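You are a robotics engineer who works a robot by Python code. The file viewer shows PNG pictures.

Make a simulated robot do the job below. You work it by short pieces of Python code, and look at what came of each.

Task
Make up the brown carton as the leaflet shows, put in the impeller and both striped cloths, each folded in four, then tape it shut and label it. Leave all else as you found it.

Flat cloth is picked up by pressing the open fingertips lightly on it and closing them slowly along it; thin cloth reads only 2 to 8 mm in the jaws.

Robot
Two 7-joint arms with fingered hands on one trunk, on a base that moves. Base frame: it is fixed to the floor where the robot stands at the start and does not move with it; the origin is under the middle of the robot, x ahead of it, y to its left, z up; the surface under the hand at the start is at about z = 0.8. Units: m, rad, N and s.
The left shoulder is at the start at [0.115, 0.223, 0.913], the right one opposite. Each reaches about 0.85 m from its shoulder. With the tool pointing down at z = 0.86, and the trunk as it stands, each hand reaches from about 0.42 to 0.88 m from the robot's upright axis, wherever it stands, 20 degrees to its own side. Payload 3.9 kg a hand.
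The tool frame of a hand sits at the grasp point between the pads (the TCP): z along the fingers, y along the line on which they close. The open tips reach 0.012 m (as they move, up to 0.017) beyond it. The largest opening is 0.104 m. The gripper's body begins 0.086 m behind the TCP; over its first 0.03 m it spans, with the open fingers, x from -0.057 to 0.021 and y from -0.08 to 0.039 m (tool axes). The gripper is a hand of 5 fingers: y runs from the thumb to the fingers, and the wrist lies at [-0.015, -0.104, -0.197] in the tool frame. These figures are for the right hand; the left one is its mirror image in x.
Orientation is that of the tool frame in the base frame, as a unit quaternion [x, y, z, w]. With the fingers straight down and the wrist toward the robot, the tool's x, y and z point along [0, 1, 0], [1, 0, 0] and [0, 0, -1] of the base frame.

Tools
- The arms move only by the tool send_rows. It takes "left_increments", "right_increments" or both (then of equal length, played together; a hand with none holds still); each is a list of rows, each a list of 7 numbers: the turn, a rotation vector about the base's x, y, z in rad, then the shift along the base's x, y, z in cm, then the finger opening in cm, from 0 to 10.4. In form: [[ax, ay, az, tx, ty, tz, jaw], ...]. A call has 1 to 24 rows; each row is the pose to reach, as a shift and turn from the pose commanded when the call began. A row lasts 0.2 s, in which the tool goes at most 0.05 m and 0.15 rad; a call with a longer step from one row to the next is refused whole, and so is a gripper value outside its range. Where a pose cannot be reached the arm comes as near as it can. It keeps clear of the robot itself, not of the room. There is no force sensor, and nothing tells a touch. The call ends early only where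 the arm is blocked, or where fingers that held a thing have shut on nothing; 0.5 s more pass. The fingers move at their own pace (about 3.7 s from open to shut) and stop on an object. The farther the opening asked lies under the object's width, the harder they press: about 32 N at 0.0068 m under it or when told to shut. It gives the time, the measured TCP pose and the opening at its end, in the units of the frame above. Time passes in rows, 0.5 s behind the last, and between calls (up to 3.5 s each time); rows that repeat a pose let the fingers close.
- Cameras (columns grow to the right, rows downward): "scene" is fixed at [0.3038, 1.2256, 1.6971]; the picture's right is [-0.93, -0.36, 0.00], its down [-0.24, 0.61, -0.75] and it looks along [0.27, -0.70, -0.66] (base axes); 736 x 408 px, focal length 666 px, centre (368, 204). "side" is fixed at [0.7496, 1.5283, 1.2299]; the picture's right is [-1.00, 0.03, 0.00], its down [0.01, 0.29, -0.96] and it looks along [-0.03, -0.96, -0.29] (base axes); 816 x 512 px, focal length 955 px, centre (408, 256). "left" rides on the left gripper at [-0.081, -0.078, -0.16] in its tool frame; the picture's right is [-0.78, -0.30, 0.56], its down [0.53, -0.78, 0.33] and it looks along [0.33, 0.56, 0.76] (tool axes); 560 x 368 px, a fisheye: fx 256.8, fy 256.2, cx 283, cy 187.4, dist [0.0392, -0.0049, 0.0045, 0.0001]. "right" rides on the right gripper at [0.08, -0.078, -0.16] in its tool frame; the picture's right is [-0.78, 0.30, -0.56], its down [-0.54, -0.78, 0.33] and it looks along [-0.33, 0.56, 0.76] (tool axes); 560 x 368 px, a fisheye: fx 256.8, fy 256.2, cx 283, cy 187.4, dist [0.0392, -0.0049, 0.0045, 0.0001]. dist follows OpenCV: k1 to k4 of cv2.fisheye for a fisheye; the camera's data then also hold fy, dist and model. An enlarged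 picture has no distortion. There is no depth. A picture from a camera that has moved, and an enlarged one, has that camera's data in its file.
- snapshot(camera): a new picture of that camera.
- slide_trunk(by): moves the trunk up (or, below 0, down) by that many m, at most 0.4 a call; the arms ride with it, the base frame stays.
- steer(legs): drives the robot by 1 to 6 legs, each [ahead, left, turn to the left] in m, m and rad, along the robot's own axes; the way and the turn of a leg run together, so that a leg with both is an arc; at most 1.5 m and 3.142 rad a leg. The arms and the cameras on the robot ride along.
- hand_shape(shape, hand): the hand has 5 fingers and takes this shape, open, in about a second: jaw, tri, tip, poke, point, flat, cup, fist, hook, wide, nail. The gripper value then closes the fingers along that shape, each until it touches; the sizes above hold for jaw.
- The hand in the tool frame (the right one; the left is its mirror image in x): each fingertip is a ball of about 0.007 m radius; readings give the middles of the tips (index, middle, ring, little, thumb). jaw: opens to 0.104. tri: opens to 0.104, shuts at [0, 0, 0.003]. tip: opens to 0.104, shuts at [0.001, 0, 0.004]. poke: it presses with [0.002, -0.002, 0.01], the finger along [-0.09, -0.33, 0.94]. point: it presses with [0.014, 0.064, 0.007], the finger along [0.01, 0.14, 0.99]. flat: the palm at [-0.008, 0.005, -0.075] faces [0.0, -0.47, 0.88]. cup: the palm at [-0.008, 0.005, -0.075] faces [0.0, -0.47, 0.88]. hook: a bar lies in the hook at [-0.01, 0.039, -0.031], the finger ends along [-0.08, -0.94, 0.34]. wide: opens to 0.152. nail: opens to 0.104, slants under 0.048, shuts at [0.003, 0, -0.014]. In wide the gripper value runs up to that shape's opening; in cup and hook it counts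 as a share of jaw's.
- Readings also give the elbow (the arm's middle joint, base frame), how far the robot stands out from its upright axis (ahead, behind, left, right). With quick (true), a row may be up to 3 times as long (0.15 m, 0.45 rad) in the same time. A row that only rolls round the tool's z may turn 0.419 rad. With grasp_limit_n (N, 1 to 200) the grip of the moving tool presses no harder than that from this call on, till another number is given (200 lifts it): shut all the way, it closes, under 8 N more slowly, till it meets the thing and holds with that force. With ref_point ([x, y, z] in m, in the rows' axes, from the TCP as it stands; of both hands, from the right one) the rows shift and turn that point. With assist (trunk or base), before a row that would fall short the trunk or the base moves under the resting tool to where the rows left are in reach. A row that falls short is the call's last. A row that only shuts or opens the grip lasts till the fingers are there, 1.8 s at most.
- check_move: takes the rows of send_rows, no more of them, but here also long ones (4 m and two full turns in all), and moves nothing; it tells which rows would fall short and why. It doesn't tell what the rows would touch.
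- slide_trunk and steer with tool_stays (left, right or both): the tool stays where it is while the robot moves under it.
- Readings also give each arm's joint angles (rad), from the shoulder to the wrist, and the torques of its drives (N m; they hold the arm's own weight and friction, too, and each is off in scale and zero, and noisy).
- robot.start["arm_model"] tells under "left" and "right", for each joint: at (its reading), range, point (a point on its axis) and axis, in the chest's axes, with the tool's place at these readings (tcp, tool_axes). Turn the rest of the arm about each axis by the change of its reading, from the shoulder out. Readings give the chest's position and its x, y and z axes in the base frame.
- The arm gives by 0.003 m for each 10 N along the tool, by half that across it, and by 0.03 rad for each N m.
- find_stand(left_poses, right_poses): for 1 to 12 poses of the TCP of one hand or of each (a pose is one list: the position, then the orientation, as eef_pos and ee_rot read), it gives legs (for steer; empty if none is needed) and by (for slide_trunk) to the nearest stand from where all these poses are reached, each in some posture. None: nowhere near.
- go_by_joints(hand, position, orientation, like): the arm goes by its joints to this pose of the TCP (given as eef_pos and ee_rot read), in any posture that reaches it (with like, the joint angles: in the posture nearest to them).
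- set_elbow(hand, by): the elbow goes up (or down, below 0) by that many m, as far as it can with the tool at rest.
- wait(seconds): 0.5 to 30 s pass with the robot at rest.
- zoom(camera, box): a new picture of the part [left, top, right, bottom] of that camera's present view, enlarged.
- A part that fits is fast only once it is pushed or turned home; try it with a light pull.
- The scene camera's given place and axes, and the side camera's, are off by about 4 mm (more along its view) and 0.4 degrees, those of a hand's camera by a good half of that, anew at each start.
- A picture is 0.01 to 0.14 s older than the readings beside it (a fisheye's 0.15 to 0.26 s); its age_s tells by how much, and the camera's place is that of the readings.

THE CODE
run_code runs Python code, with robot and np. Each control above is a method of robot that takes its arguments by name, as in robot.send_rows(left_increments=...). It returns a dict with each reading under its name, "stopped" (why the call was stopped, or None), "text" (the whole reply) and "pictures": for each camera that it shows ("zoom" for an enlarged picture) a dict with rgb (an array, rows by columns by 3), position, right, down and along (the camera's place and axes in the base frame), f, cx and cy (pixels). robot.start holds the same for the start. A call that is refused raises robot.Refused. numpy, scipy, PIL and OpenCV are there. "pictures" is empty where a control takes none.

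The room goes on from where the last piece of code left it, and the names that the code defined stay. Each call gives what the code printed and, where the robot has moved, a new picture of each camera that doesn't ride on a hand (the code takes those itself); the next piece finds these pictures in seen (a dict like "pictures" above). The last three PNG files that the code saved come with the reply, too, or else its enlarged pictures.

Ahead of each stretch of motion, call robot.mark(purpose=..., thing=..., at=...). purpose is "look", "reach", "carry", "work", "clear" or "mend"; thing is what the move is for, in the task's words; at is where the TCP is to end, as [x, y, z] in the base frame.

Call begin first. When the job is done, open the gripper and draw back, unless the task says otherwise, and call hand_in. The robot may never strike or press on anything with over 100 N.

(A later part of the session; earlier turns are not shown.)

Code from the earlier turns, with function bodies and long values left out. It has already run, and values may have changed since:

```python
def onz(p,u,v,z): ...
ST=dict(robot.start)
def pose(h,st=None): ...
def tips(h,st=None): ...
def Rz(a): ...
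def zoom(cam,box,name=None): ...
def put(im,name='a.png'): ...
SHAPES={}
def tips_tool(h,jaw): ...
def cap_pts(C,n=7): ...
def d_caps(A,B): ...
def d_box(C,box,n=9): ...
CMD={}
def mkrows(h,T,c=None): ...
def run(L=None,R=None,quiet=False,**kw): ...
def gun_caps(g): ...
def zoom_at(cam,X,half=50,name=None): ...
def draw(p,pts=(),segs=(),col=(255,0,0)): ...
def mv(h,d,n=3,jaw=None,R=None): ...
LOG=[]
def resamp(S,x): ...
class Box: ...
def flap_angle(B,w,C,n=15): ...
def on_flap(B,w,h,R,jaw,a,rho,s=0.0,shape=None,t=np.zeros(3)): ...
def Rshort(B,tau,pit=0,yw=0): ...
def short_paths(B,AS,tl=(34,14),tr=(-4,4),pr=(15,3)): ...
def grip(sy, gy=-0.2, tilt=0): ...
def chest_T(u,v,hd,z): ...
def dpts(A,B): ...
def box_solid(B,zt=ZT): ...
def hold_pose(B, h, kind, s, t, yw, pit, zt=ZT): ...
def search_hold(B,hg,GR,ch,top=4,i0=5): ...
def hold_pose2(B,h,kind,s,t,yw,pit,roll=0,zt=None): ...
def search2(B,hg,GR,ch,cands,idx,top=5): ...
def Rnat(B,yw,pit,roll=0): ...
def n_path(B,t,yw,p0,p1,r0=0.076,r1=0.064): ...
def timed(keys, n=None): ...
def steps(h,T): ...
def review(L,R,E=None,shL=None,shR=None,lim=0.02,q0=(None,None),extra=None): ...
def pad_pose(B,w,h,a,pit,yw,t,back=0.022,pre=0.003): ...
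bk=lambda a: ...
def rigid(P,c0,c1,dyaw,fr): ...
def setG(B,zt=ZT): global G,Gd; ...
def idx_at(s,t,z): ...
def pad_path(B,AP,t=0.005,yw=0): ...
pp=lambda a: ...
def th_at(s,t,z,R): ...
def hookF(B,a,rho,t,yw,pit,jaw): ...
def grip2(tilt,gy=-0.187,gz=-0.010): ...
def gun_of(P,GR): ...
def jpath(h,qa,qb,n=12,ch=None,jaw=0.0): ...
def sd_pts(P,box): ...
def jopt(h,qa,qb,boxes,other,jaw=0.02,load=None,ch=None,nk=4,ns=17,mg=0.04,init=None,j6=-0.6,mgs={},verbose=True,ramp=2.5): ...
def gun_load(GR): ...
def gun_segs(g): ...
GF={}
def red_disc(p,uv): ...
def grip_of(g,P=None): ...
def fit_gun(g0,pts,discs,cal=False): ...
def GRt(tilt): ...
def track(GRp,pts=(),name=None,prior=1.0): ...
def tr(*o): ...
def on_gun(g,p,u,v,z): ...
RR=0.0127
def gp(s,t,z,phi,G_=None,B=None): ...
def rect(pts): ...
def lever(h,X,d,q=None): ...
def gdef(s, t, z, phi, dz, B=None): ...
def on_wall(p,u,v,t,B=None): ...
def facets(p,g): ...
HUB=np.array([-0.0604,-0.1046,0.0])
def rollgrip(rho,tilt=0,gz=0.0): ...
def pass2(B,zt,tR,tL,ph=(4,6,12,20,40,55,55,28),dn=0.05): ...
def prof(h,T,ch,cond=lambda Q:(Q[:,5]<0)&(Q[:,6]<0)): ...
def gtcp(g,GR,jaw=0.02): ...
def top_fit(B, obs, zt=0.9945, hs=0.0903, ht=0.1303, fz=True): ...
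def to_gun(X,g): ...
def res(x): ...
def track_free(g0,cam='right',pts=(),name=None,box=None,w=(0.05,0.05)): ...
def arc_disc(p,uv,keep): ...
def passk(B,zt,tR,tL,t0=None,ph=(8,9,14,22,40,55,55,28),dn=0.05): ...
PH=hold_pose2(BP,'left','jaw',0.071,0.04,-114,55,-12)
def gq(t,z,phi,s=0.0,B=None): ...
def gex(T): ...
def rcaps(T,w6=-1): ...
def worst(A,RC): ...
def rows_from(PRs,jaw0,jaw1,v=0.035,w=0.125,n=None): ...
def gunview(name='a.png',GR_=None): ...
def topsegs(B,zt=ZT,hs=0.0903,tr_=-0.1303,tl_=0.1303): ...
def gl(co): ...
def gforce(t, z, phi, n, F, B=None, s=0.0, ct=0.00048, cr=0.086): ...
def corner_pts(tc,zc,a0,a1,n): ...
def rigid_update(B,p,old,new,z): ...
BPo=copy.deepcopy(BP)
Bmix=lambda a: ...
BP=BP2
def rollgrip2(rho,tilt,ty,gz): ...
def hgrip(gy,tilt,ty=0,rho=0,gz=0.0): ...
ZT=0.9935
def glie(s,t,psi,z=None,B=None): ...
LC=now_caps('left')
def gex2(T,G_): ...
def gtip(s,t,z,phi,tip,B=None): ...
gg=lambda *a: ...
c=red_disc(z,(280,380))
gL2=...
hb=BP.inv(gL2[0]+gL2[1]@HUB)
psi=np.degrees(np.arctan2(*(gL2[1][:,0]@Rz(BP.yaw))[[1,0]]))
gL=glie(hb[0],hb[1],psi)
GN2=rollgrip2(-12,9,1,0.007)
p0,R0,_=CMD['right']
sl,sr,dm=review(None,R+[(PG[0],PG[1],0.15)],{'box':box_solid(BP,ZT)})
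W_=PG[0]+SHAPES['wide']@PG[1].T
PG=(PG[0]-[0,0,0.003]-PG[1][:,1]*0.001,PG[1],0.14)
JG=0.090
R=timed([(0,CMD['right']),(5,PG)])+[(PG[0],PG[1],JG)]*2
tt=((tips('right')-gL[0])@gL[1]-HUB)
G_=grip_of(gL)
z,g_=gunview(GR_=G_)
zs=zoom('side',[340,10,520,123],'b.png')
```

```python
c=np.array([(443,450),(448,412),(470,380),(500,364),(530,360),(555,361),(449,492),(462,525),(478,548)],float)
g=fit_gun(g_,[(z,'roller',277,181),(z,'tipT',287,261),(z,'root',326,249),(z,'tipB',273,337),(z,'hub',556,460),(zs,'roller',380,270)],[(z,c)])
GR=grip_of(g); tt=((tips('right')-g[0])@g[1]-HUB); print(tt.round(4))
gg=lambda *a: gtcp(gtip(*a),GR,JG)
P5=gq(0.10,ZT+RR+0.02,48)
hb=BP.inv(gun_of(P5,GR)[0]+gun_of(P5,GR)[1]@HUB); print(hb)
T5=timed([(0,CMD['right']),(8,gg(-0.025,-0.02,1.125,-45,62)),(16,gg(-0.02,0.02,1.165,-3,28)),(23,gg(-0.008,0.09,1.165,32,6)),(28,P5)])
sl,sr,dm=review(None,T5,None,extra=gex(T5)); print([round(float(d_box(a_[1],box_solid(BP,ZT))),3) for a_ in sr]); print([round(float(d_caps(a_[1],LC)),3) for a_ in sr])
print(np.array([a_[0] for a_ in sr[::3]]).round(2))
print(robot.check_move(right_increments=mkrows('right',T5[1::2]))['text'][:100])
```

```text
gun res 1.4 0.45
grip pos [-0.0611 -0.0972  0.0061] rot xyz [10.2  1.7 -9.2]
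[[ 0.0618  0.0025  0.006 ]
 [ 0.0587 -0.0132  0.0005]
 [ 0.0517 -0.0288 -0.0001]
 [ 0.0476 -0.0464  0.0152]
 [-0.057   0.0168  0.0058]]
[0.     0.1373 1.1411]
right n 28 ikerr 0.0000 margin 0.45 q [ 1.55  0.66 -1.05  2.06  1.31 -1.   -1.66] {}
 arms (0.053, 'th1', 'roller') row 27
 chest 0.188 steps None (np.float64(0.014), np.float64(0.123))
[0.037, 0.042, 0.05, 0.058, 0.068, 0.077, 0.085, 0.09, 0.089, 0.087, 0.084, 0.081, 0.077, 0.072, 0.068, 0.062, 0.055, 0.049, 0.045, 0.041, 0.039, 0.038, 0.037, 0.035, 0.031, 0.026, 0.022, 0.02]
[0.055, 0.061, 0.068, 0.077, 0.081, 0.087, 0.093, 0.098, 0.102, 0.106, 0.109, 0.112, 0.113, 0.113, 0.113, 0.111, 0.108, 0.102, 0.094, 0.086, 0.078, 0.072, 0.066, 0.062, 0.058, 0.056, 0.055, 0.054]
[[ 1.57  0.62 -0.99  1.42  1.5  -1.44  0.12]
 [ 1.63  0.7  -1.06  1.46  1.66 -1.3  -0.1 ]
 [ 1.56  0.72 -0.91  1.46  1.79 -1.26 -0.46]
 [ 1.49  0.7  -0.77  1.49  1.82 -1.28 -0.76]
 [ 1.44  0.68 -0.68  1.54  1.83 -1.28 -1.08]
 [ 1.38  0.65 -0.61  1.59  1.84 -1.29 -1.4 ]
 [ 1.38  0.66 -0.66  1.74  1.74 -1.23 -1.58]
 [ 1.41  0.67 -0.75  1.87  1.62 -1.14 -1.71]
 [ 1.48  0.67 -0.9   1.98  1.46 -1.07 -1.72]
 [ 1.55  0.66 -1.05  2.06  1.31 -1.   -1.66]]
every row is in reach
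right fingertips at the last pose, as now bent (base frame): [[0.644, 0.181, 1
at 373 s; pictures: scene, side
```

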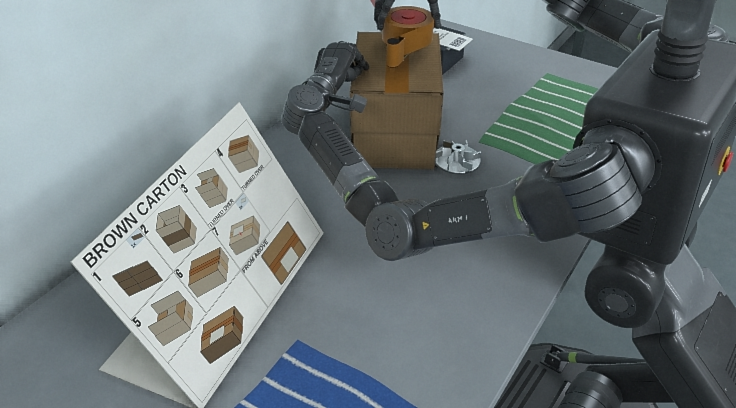

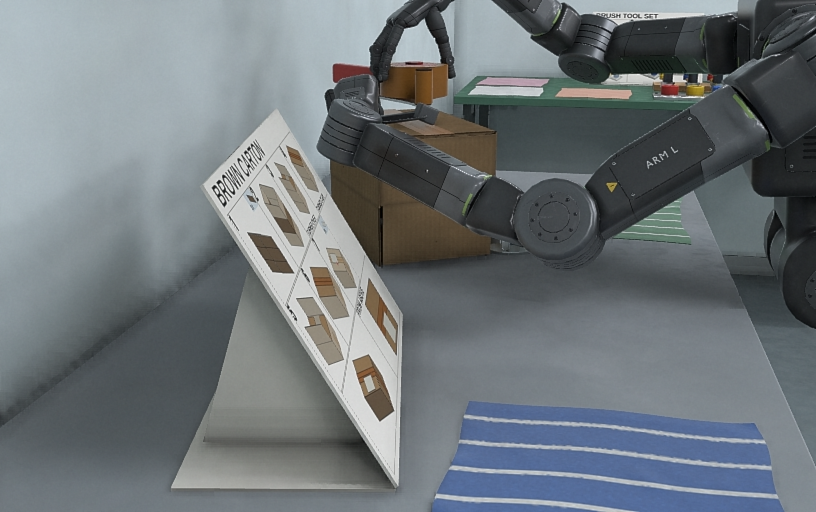

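```python
robot.mark(purpose='mend',thing='tape',at=P5[0].tolist())
r=run(R=T5)
z,g_=gunview(); zl=zoom_at('left',BP.P(0,0.125,ZT),100); put(draw(zl,segs=topsegs(BP,ZT,hs=0.092)+gun_segs(g_)),'b.png')
zc=zoom_at('scene',BPo.P(0,0,0.96),55); put(draw(zc,segs=topsegs(BP,ZT,hs=0.092)),'c.png')
```

```text
left p [0.7569 0.0845 1.001 ] err mm [-0.1  2.   9.4] deg [-0.7 -0.5  0.2] w 0.0 q [0.993, 0.188, -0.435, 1.11, 1.908, -1.052, -1.009]
right p [0.6577 0.1385 1.1368] err mm [-0.   0.2  0.2] deg [-0.4  0.2 -0. ] w 0.1012 q [1.321, 0.508, -0.749, 2.063, 1.215, -1.271, -1.747]
at 380 s; pictures: scene, side, a.png, b.png, c.png
```

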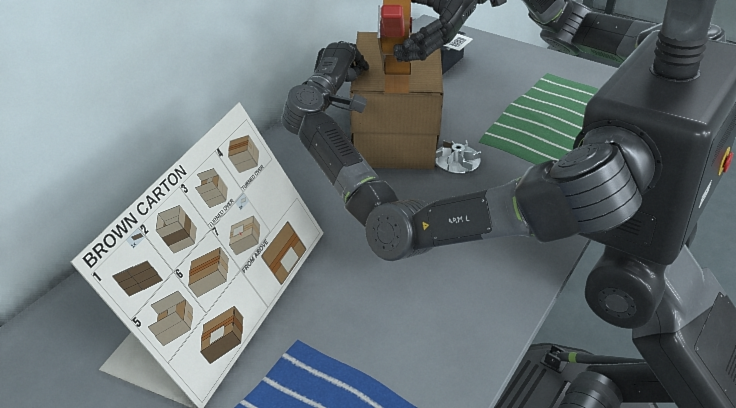

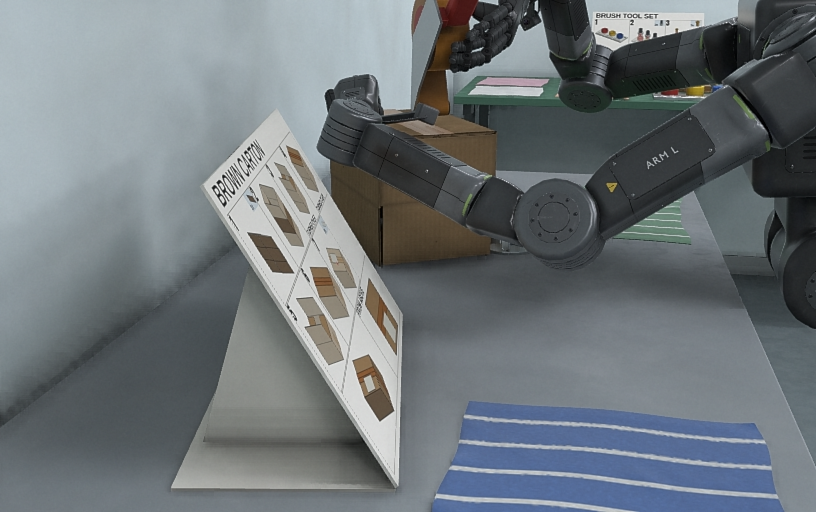

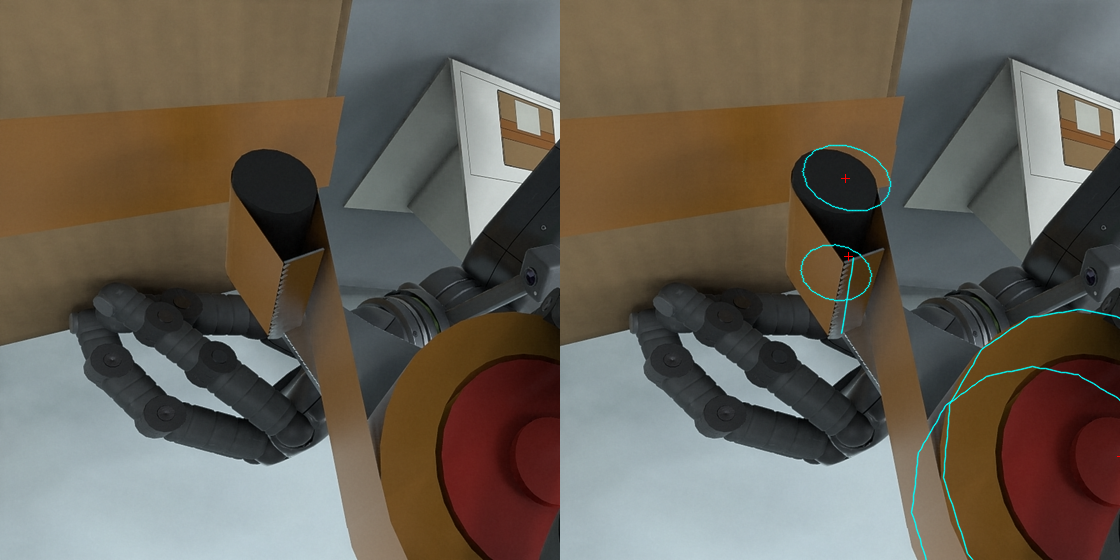

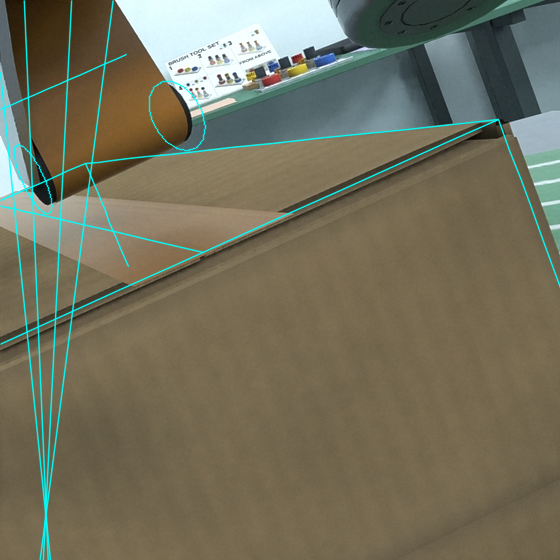

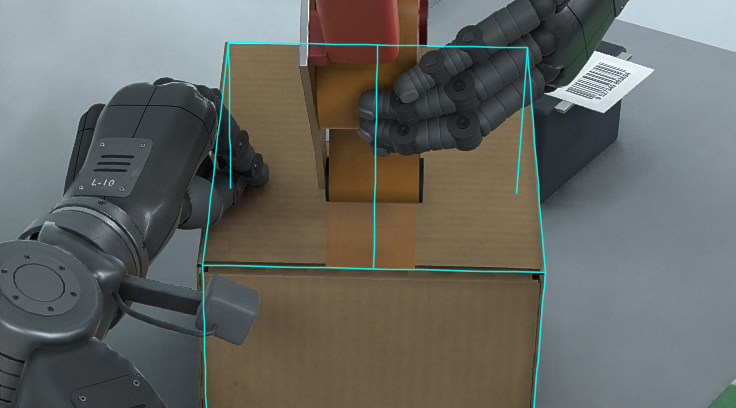

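```python
c=np.array([(443,452),(448,414),(470,382),(500,365),(530,361),(555,362),(449,494),(462,527),(478,550)],float)
g=fit_gun(g_,[(z,'roller',274,181),(z,'tipT',284,261),(z,'root',323,249),(z,'tipB',269,337),(z,'hub',556,461),(zc,'roller',422,180)],[(z,c)])
GR=grip_of(g); print(BP.inv(g[0]),(g[1].T@Rz(BP.yaw)).round(3))
for a_,b_ in (((344,96),(291,212)),((331,186),(131,285))):
    X_=tr((z,*a_),(zl,*b_)); X_=X_[0] if isinstance(X_,tuple) else X_; print(BP.inv(X_).round(4), BP.inv(onz(z,*a_,ZT)).round(4))
for uv,zz in (((343,2),ZT),((327,96),ZT),((353,2),ZT-0.005),((338,96),ZT-0.005)): print(BP.inv(onz(z,*uv,zz)).round(4))
put(np.hstack([draw(z,segs=gun_segs(g)),draw(zl,segs=gun_segs(g))]),'a.png')
```

```text
gun res 1.6 0.71
grip pos [-0.0599 -0.0984  0.0071] rot xyz [  9.8   1.6 -10.1]
[-0.0001  0.0961  1.0271] [[-0.004  0.653 -0.757]
 [-0.01  -0.757 -0.653]
 [-1.     0.005  0.009]]
[-0.0253  0.1326  0.9943] [-0.0249  0.1334  0.9935]
[0.0229 0.1347 0.9947] [0.0232 0.1356 0.9935]
[-0.0603  0.127   0.9935]
[-0.0253  0.127   0.9935]
[-0.0566  0.1332  0.9885]
[-0.0201  0.1341  0.9885]
at 380 s; pictures: a.png
```

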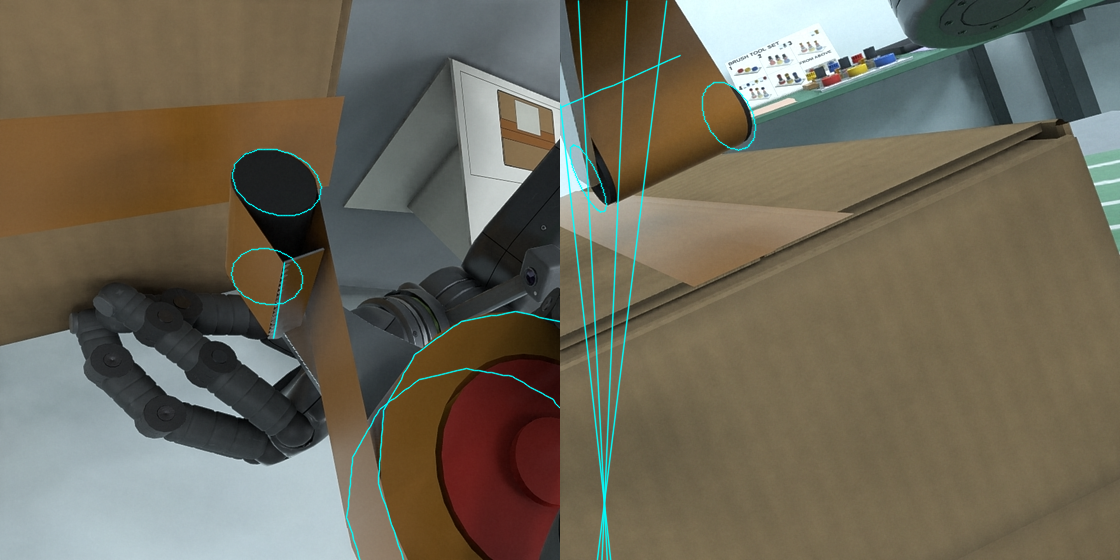

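```python
tW=0.1335
K4=[gq(0.102,ZT+RR+0.008,49),gforce(0.104,ZT+RR,50,(0,1),3),gforce(0.107,ZT+RR,50,(0,1),7),gforce(0.115,ZT+RR,51,(0,1),7),gforce(0.124,ZT+RR,52,(0,1),7),
    gq(0.138,ZT+RR-0.006,53),gq(0.148,ZT+RR-0.008,54),gq(0.152,ZT-0.004,55),gq(0.150,ZT-0.012,55),gforce(tW+RR,ZT-0.015,55,(1,0),3),gforce(tW+RR,ZT-0.017,55,(1,0),6)]
print(np.array([np.r_[BP.inv(gun_of(P,GR)[0])[1:]] for P in [CMD['right']]+K4]).round(4))
sl,sr,dm=review(None,K4,None,extra=gex(K4)); assert dm>0.02
robot.mark(purpose='work',thing='tape',at=K4[-1][0].tolist())
r=run(R=K4[:7])
z,g_=gunview(); print(BP.inv(g_[0]),LOG[-1]['right_joint torques']); zl=zoom_at('left',BP.P(0,0.125,ZT),100,'b.png')
```

```text
[[0.0965 1.0268]
 [0.102  1.0142]
 [0.1052 1.0028]
 [0.1098 1.0003]
 [0.1179 1.0002]
 [0.1271 1.0001]
 [0.138  1.0002]
 [0.148  0.9982]
 [0.152  0.9895]
 [0.15   0.9815]
 [0.1417 0.9784]
 [0.1371 0.9779]]
right n 11 ikerr 0.0000 margin 0.33 q [ 1.6   0.56 -1.29  2.18  0.99 -1.03 -1.44] {}
 arms (0.035, 'cam', 'roll') row 8
 chest 0.148 steps None (np.float64(0.016), np.float64(0.045))
left p [0.7569 0.0845 1.0009] err mm [-0.1  2.   9.3] deg [-0.7 -0.5  0.2] w 0.0 q [0.993, 0.188, -0.435, 1.108, 1.908, -1.052, -1.009]
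right p [0.6374 0.1964 1.1043] err mm [ 0.2  0.6 -0.2] deg [-0.4  0.3 -0.2] w 0.1012 q [1.318, 0.396, -0.892, 2.166, 0.995, -1.323, -1.604]
[-0.0005  0.1479  0.9982] [15.44, 0.21, 7.51, 0.58, -0.93, 1.73, 0.07]
at 382 s; pictures: scene, side, a.png, b.png
```

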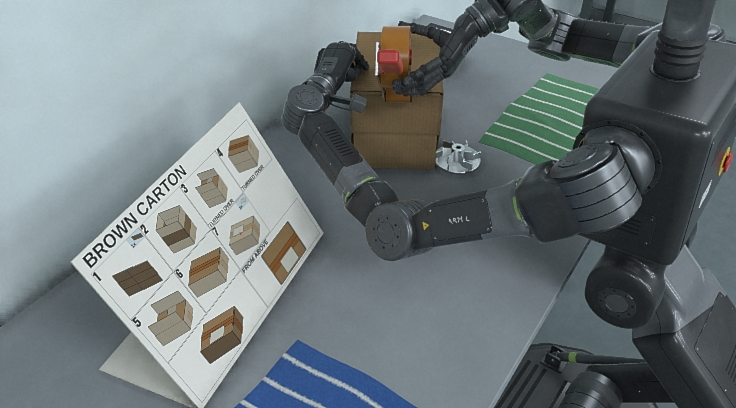

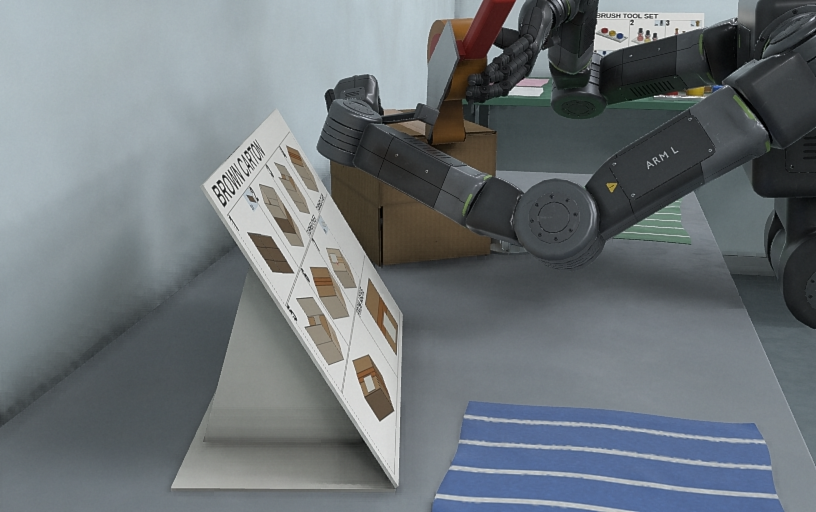

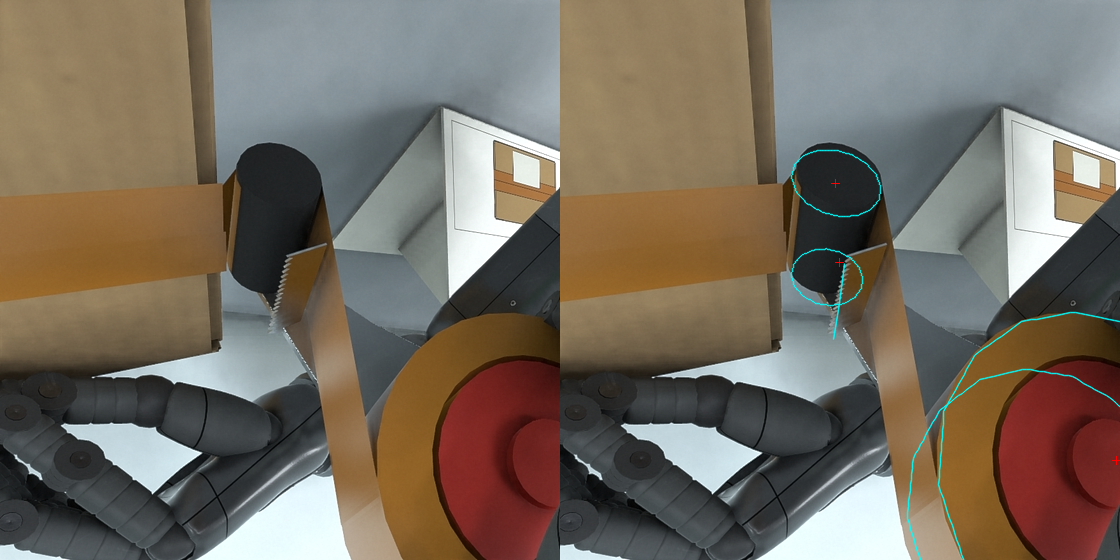

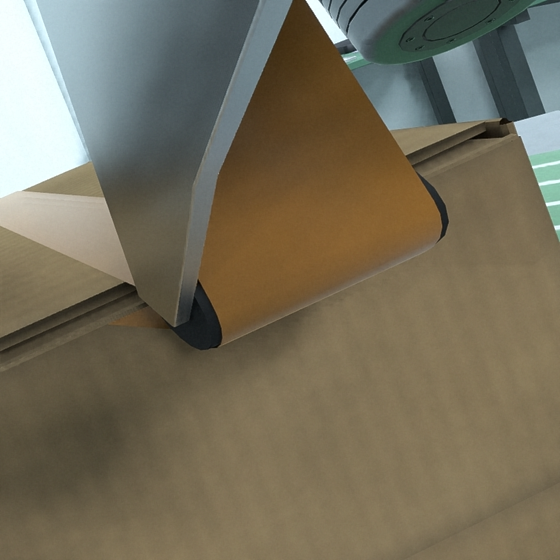

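```python
r=run(R=K4[7:])
z,g_=gunview(); print(BP.inv(g_[0]),LOG[-1]['right_joint torques'],LOG[-1]['left_joint torques']); zl=zoom_at('left',BP.P(0,0.125,ZT-0.02),100,'b.png')
```

```text
left p [0.7571 0.0851 1.0007] err mm [0.1 2.6 9.1] deg [-0.7 -0.5  0.2] w 0.0 q [0.993, 0.187, -0.435, 1.107, 1.908, -1.052, -1.011]
right p [0.6371 0.1957 1.0806] err mm [-1.1  2.8  0. ] deg [0.5 0.4 0.3] w 0.1016 q [1.286, 0.419, -0.944, 2.189, 0.937, -1.306, -1.637]
[-0.0003  0.1413  0.9773] [15.17, 1.65, 7.99, -0.64, -1.75, 0.84, -0.16] [15.57, -0.84, 2.91, 3.91, 0.16, -0.22, -0.01]
at 383 s; pictures: scene, side, a.png, b.png
```

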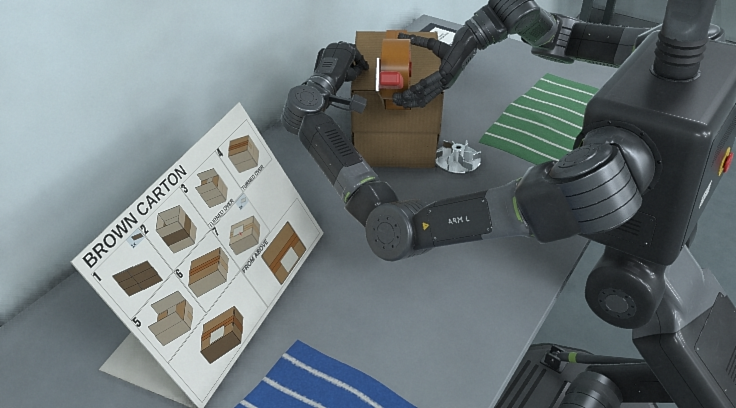

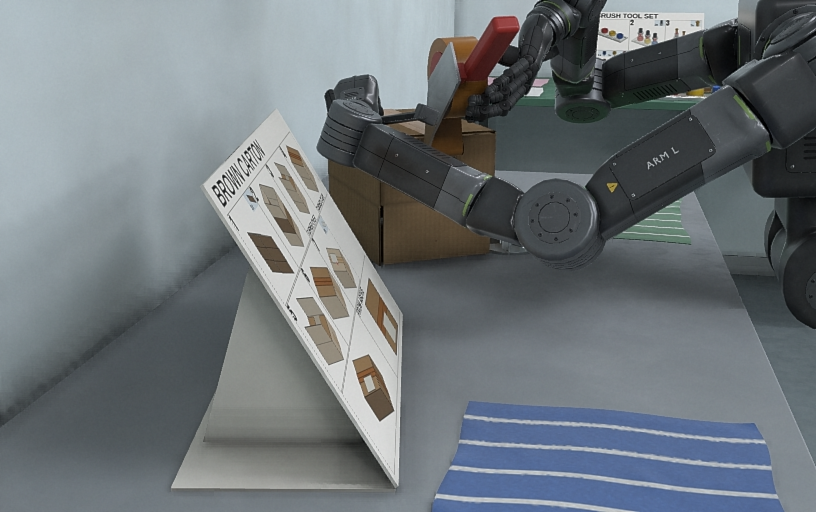

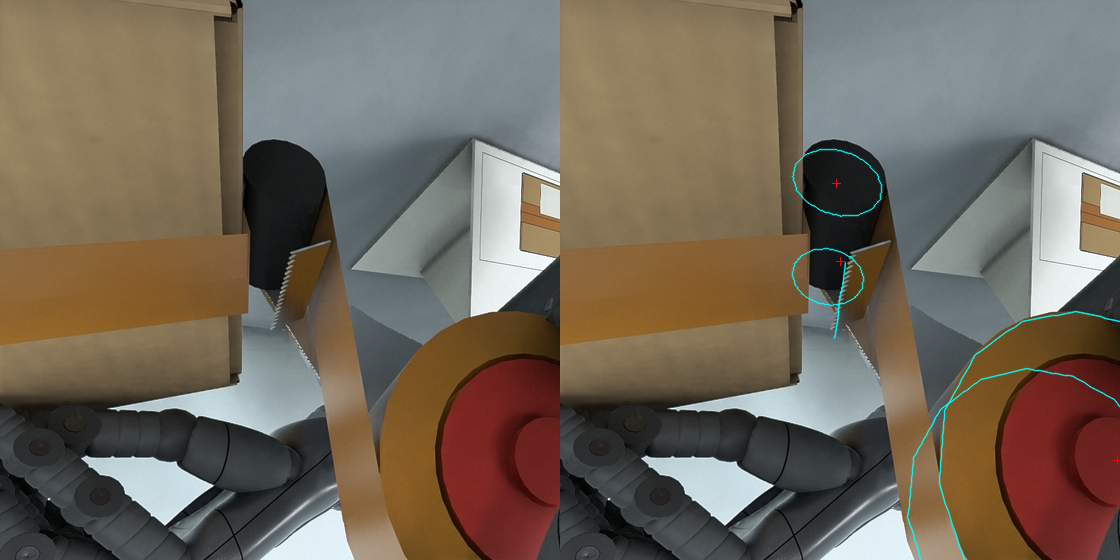

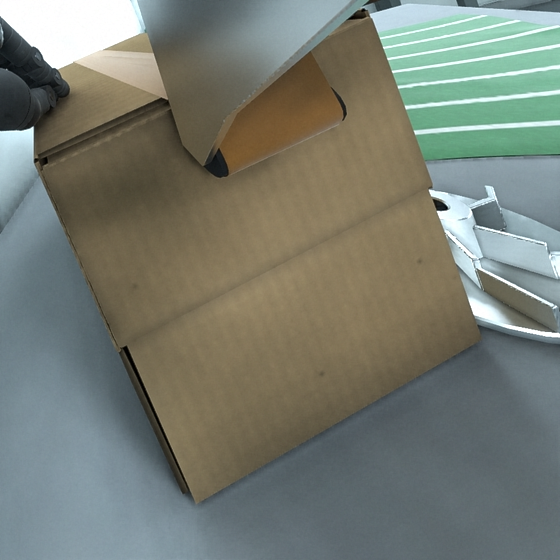

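```python
K5=[gforce(tW-0.003+RR,z_,55,(1,0),6.3) for z_ in (ZT-0.018,ZT-0.026,ZT-0.035,ZT-0.044,ZT-0.052)]
L=timed([(0,CMD['left']),(2,(CMD['left'][0]-[0,0,0.0015],PH[1],0.0))],5)
sl,sr,dm=review(L,K5,None,extra=gex(K5)); assert dm>0.018
r=run(L=L,R=K5)
z,g_=gunview(); print(BP.inv(g_[0]),LOG[-1]['right_joint torques'],LOG[-1]['left_joint torques']); zl=zoom_at('left',BP.P(0,0.125,ZT-0.02),100,'b.png')
zc=zoom_at('scene',BPo.P(0,0,0.96),55); put(draw(zc,segs=topsegs(BP,ZT,hs=0.092)),'c.png')
```

```text
left n 5 ikerr 0.0000 margin 0.52 q [ 0.97  0.12 -0.33  1.07  1.79 -1.13 -1.01] {}
right n 5 ikerr 0.0000 margin 0.31 q [ 1.45  0.56 -1.26  2.2   0.89 -1.04 -1.49] {}
 arms (0.03, 'cam', 'roll') row 4
 chest 0.152 steps (np.float64(0.001), np.float64(0.0)) (np.float64(0.009), np.float64(0.003))
left p [0.7571 0.0853 1.0005] err mm [ 0.1  2.8 10.4] deg [-0.8 -0.6  0.2] w 0.0 q [0.993, 0.187, -0.433, 1.107, 1.909, -1.054, -1.014]
right p [0.6385 0.1924 1.0456] err mm [-0.7  2.5  0. ] deg [ 0.3  0.6 -0. ] w 0.1016 q [1.208, 0.45, -0.99, 2.203, 0.862, -1.246, -1.655]
[-0.0007  0.1372  0.9425] [14.74, 2.21, 7.87, 0.13, -1.74, 0.79, -0.21] [14.53, -0.51, 2.52, 3.2, -0.12, -0.42, -0.03]
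at 385 s; pictures: scene, side, a.png, b.png, c.png
```

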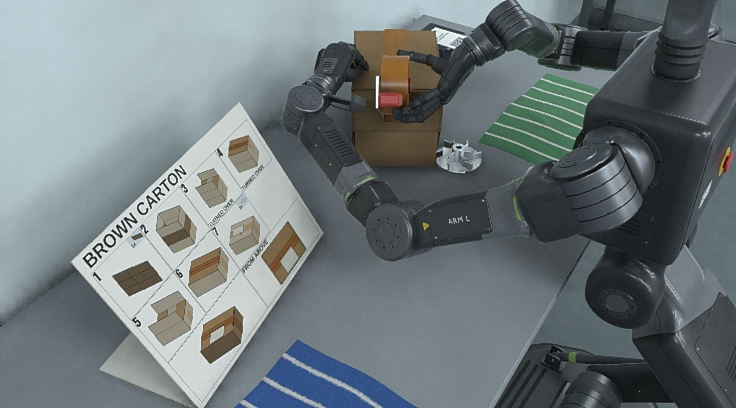

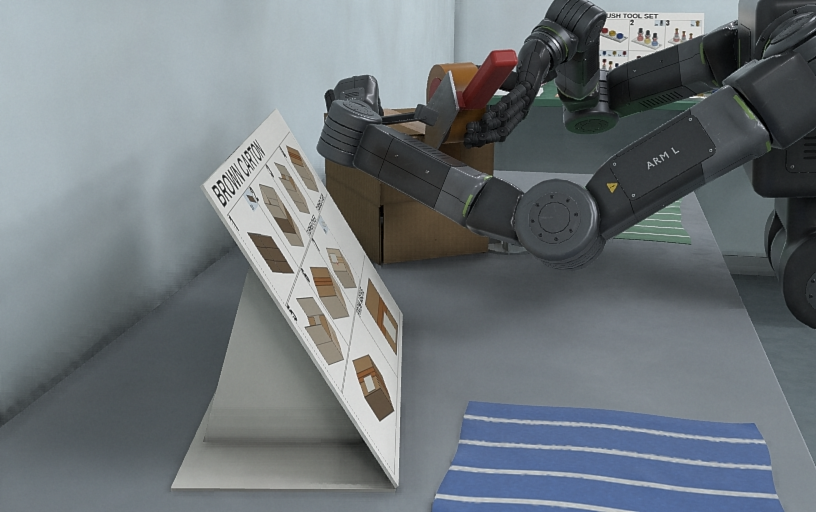

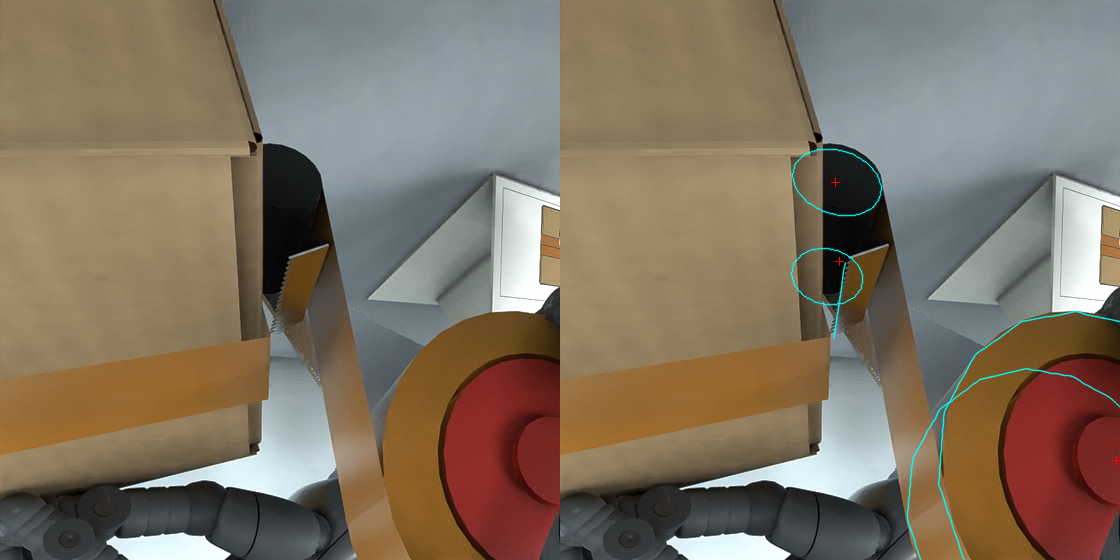

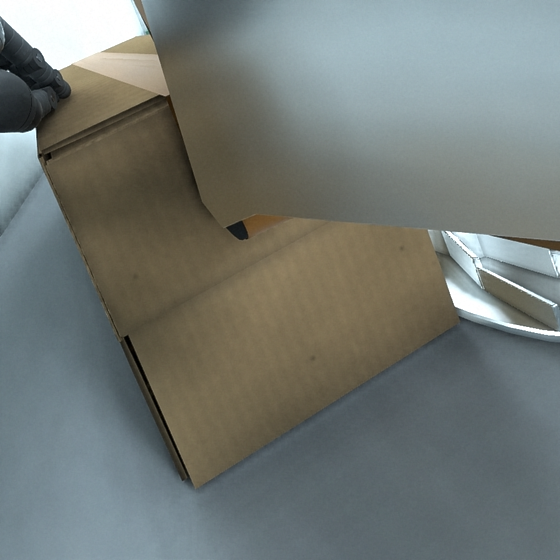

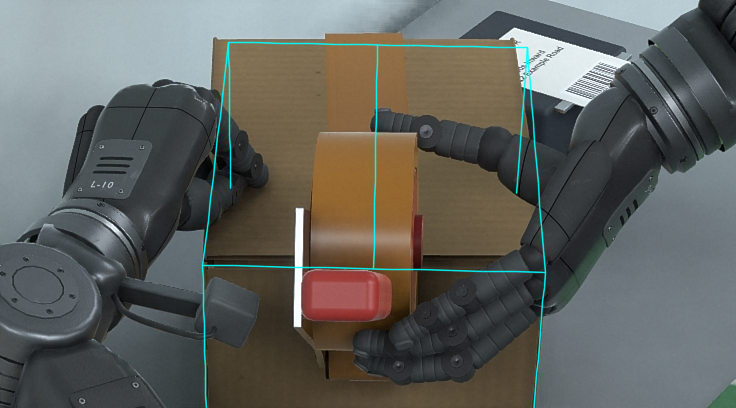

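```python
BP=rigid_update(BP,zc,[(224,43),(528,47),(203,265)],[(214,39),(516,40),(206,256)],ZT)
gcur=gun_of(pose('right'),GR); print(BP.inv(gcur[0]))
X_=onz(z,262,146,ZT-0.005); print(BP.inv(X_).round(4),BP.inv(onz(z,269,338,ZT)).round(4),BP.inv(onz(z,268,399,ZT)).round(4))
zz=zoom_at('scene',BP.P(0,0.135,ZT-0.05),25,'a.png')
```

```text
turn 1.36 shift [ 0.0031 -0.0086  0.    ] res 0.003
[-0.0003  0.1459  0.9425]
[-0.0915  0.1306  0.9885] [-0.0248  0.1327  0.9935] [0.0226 0.1338 0.9935]
at 385 s; pictures: a.png
```

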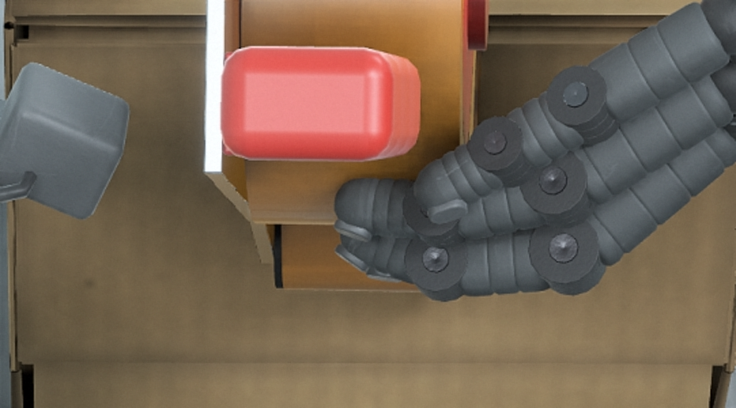

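```python
pl_,Rl_=pose('left'); CMD['left']=(pl_-[0,0,0.003],Rl_,0.0)
tW=0.1335
K6=[CMD['right']]*2+[gforce(tW+RR,z_,55,(1,0),6.5) for z_ in (ZT-0.052,ZT-0.040,ZT-0.027,ZT-0.015,ZT-0.015,ZT-0.027,ZT-0.040,ZT-0.052)]
L=timed([(0,CMD['left']),(2,(CMD['left'][0]-[0,0,0.005],Rl_,0.0))],len(K6))
sl,sr,dm=review(L,K6,None,extra=gex(K6)); assert dm>0.018
r=run(L=L[:6],R=K6[:6])
z,g_=gunview(); print(BP.inv(g_[0]),LOG[-1]['right_joint torques'],LOG[-1]['left_joint torques']); zl=zoom_at('left',BP.P(0,0.125,ZT-0.02),100,'b.png')
zc=zoom_at('scene',BPo.P(0,0,0.96),55); put(draw(zc,segs=topsegs(BP,ZT,hs=0.092)),'c.png')
```

```text
left n 10 ikerr 0.0000 margin 0.52 q [ 0.96  0.12 -0.31  1.08  1.79 -1.13 -1.02] {}
right n 10 ikerr 0.0000 margin 0.32 q [ 1.5   0.6  -1.31  2.19  0.93 -0.97 -1.51] {}
 arms (0.031, 'cam', 'roll') row 0
 chest 0.155 steps (np.float64(0.003), np.float64(0.0)) (np.float64(0.013), np.float64(0.024))
left p [0.7573 0.0853 0.9994] err mm [0.2 0.  6.9] deg [-0.3 -0.2 -0.1] w 0.0 q [0.991, 0.182, -0.428, 1.096, 1.913, -1.056, -1.03]
right p [0.6378 0.1879 1.0817] err mm [-2.   4.1 -0.9] deg [0.9 0.9 0.3] w 0.1024 q [1.288, 0.457, -0.934, 2.178, 0.993, -1.265, -1.682]
[-0.0012  0.1431  0.9781] [16.1, 3.33, 8.4, -1.17, -2.41, 0.51, -0.29] [11.23, 0.29, 0.91, 1.53, -1.14, -0.85, -0.02]
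at 386 s; pictures: scene, side, a.png, b.png, c.png
```

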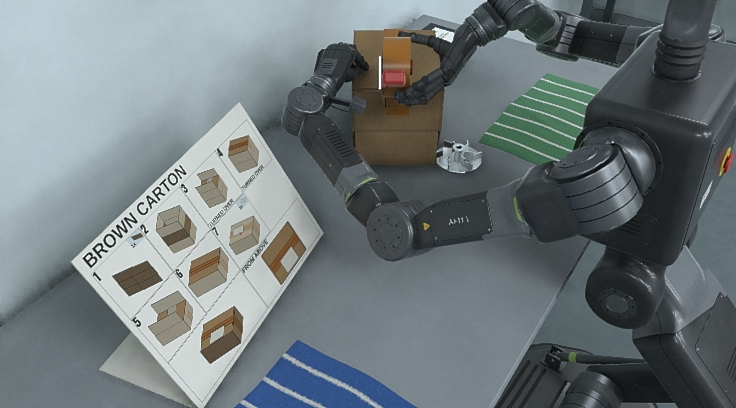

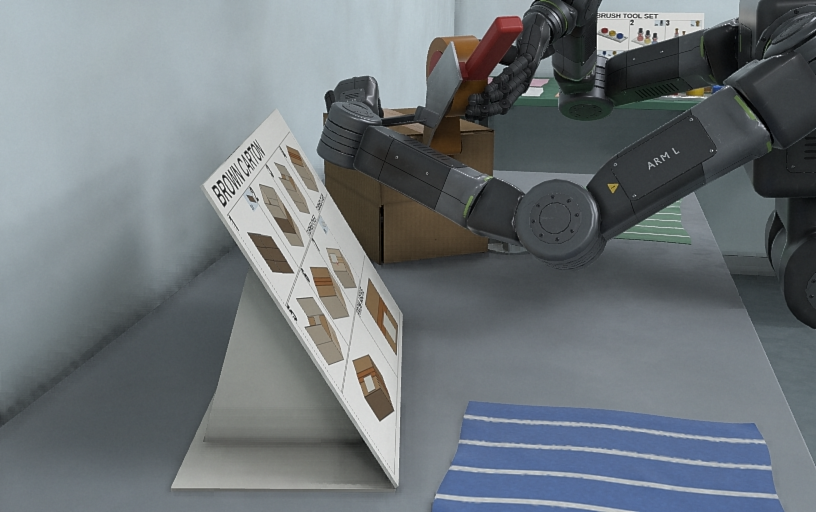

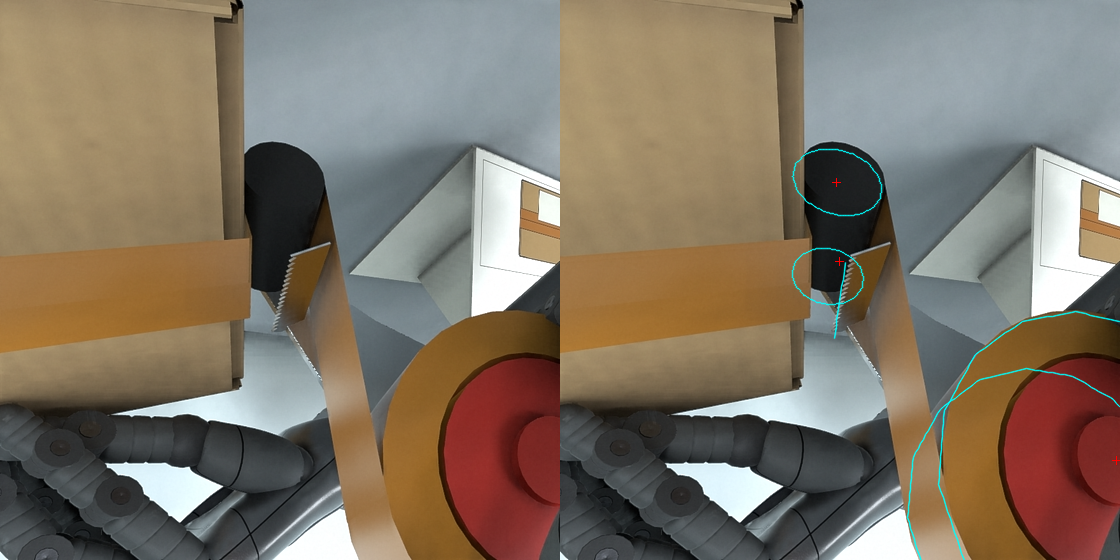

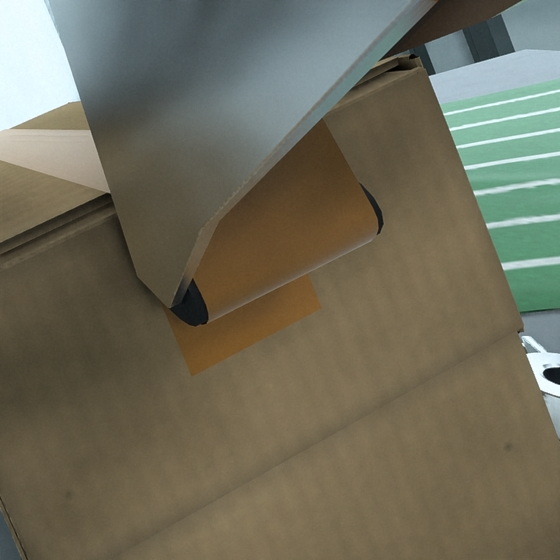

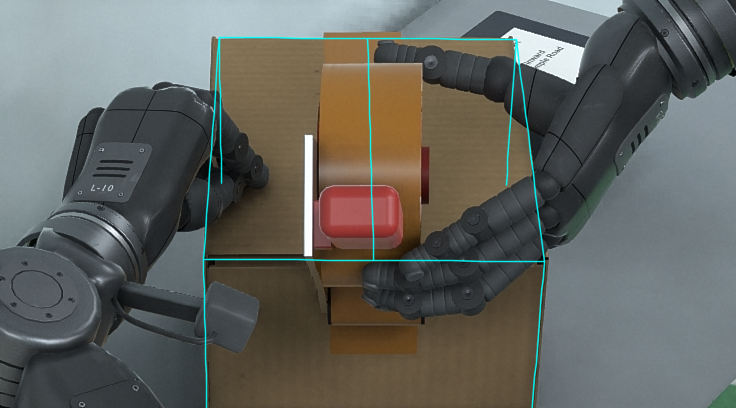

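```python
print(on_wall(zl,191,376,0.1335).round(4) if on_wall(zl,191,376,0.1335)[2]>0.5 else '',on_wall(zl,321,309,0.1335).round(4))
K7=[gforce(tW+RR,z_,55,(1,0),6.0) for z_ in (ZT-0.026,ZT-0.038,ZT-0.049,ZT-0.057)]
def blade_off(phi): c,s_=np.cos(np.radians(phi)),np.sin(np.radians(phi)); return -0.0263*c+0.0096*s_
for ph in (52,48,44,40,36):
    K7.append(gforce(tW+max(RR,-blade_off(ph)),ZT-0.057,ph,(1,0),4.0))
print([round(blade_off(p),4) for p in (55,48,44,40,36,30)])
sl,sr,dm=review(None,K7,None,extra=gex(K7)); assert dm>0.018
r=run(R=K7)
z,g_=gunview(); print(BP.inv(g_[0]),LOG[-1]['right_joint torques'],LOG[-1]['left_joint torques']); zl=zoom_at('left',BP.P(0,0.125,ZT-0.02),100,'b.png')
```

```text
[0.0204 0.1335 0.9351] [-0.0259  0.1335  0.9355]
[np.float64(-0.0072), np.float64(-0.0105), np.float64(-0.0122), np.float64(-0.014), np.float64(-0.0156), np.float64(-0.018)]
right n 9 ikerr 0.0000 margin 0.32 q [ 1.35  0.73 -1.16  2.11  1.21 -0.72 -1.62] {}
 arms (0.035, 'cam', 'roll') row 3
 chest 0.159 steps None (np.float64(0.012), np.float64(0.07))
left p [0.7572 0.0853 0.9994] err mm [0.1 0.  6.9] deg [-0.3 -0.2  0. ] w 0.0 q [0.991, 0.183, -0.428, 1.1, 1.913, -1.056, -1.026]
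right p [0.6497 0.1562 1.0499] err mm [-1.3  3.   0.1] deg [0.3 0.4 0.6] w 0.102 q [1.072, 0.583, -0.812, 2.121, 1.173, -0.988, -1.749]
[-0.0006  0.1465  0.9355] [14.91, 2.66, 7.6, 0.88, -1.35, 1.17, -0.06] [11.44, -0.32, 0.72, 1.6, -1.11, -0.79, -0.06]
at 389 s; pictures: scene, side, a.png, b.png
```

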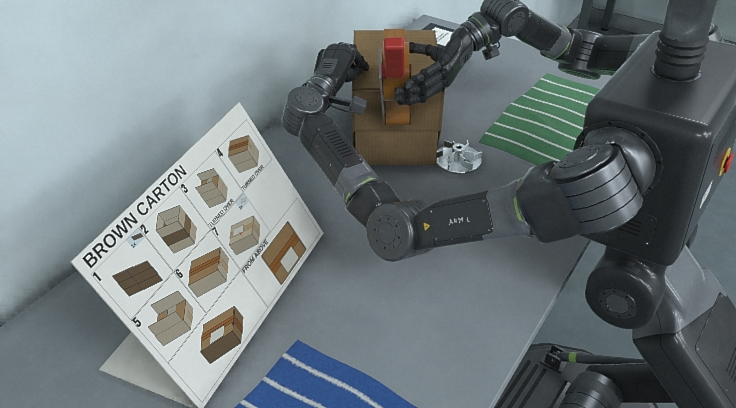

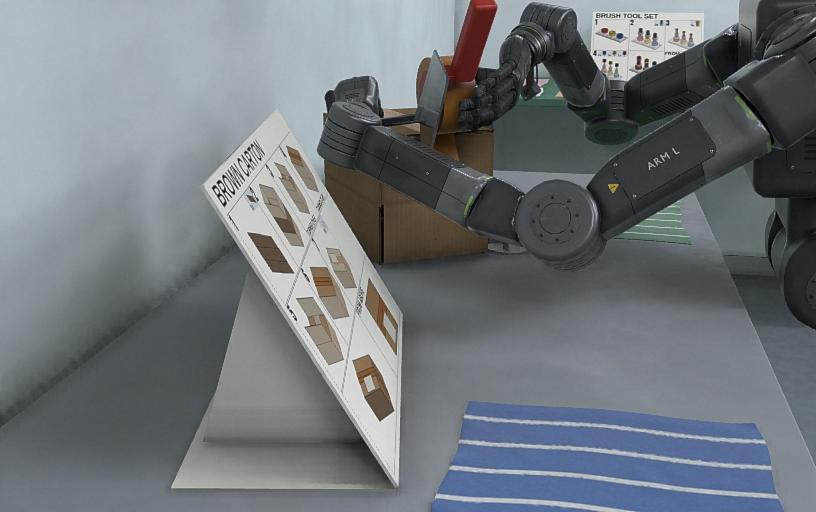

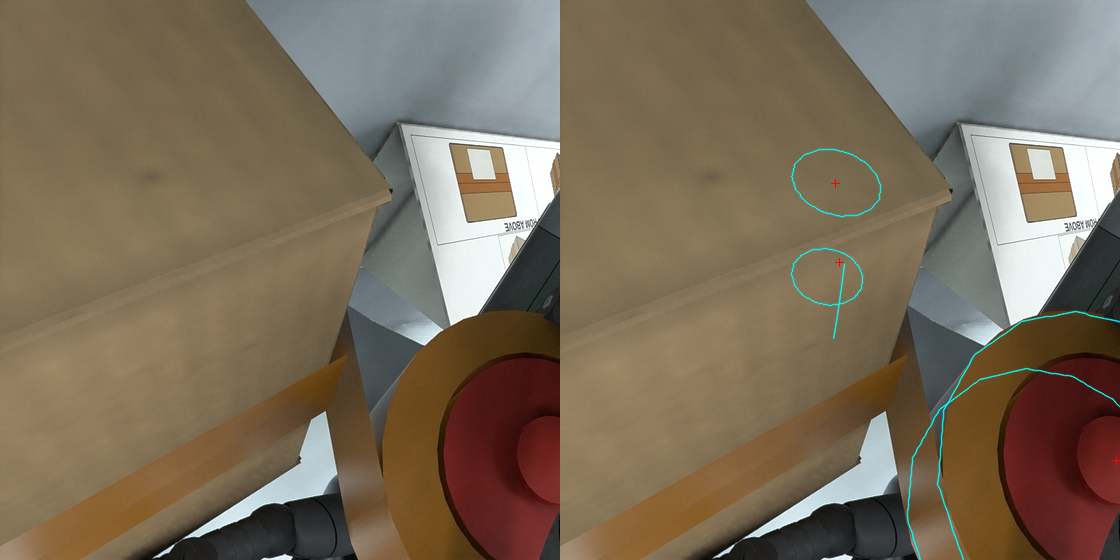

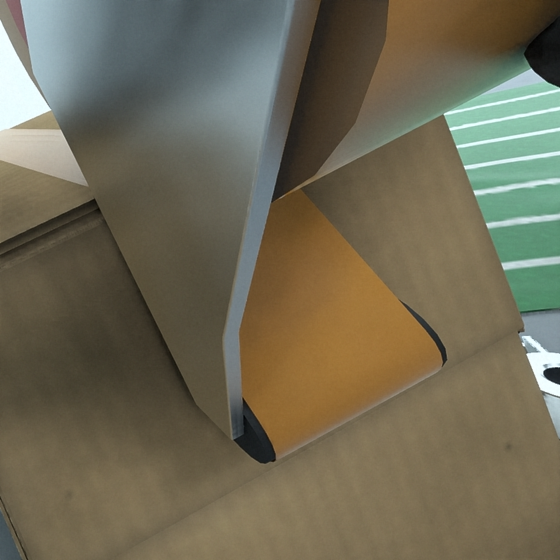

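```python
K8=timed([(0,CMD['right']),(4,gq(tW+RR+0.03,ZT-0.045,42))])
sl,sr,dm=review(None,K8,None,extra=gex(K8)); assert dm>0.015
robot.mark(purpose='clear',thing='tape gun',at=K8[-1][0].tolist())
r=run(R=K8)
z,g_=gunview(); zl=zoom_at('left',BP.P(0,0.125,ZT-0.02),100,'b.png')
```

```text
right n 4 ikerr 0.0000 margin 0.34 q [ 1.27  0.57 -1.03  2.17  1.04 -0.95 -1.52] {}
 arms (0.035, 'cam', 'roll') row 3
 chest 0.171 steps None (np.float64(0.015), np.float64(0.022))
left p [0.7573 0.0852 0.9994] err mm [ 0.2 -0.1  6.9] deg [-0.3 -0.2 -0.1] w 0.0 q [0.991, 0.185, -0.428, 1.101, 1.913, -1.056, -1.025]
right p [0.6368 0.1927 1.0623] err mm [-0.1  0.9  0.6] deg [-0.3  0.2 -0.1] w 0.1024 q [1.145, 0.483, -0.876, 2.178, 1.019, -1.101, -1.606]
at 390 s; pictures: scene, side, a.png, b.png
```

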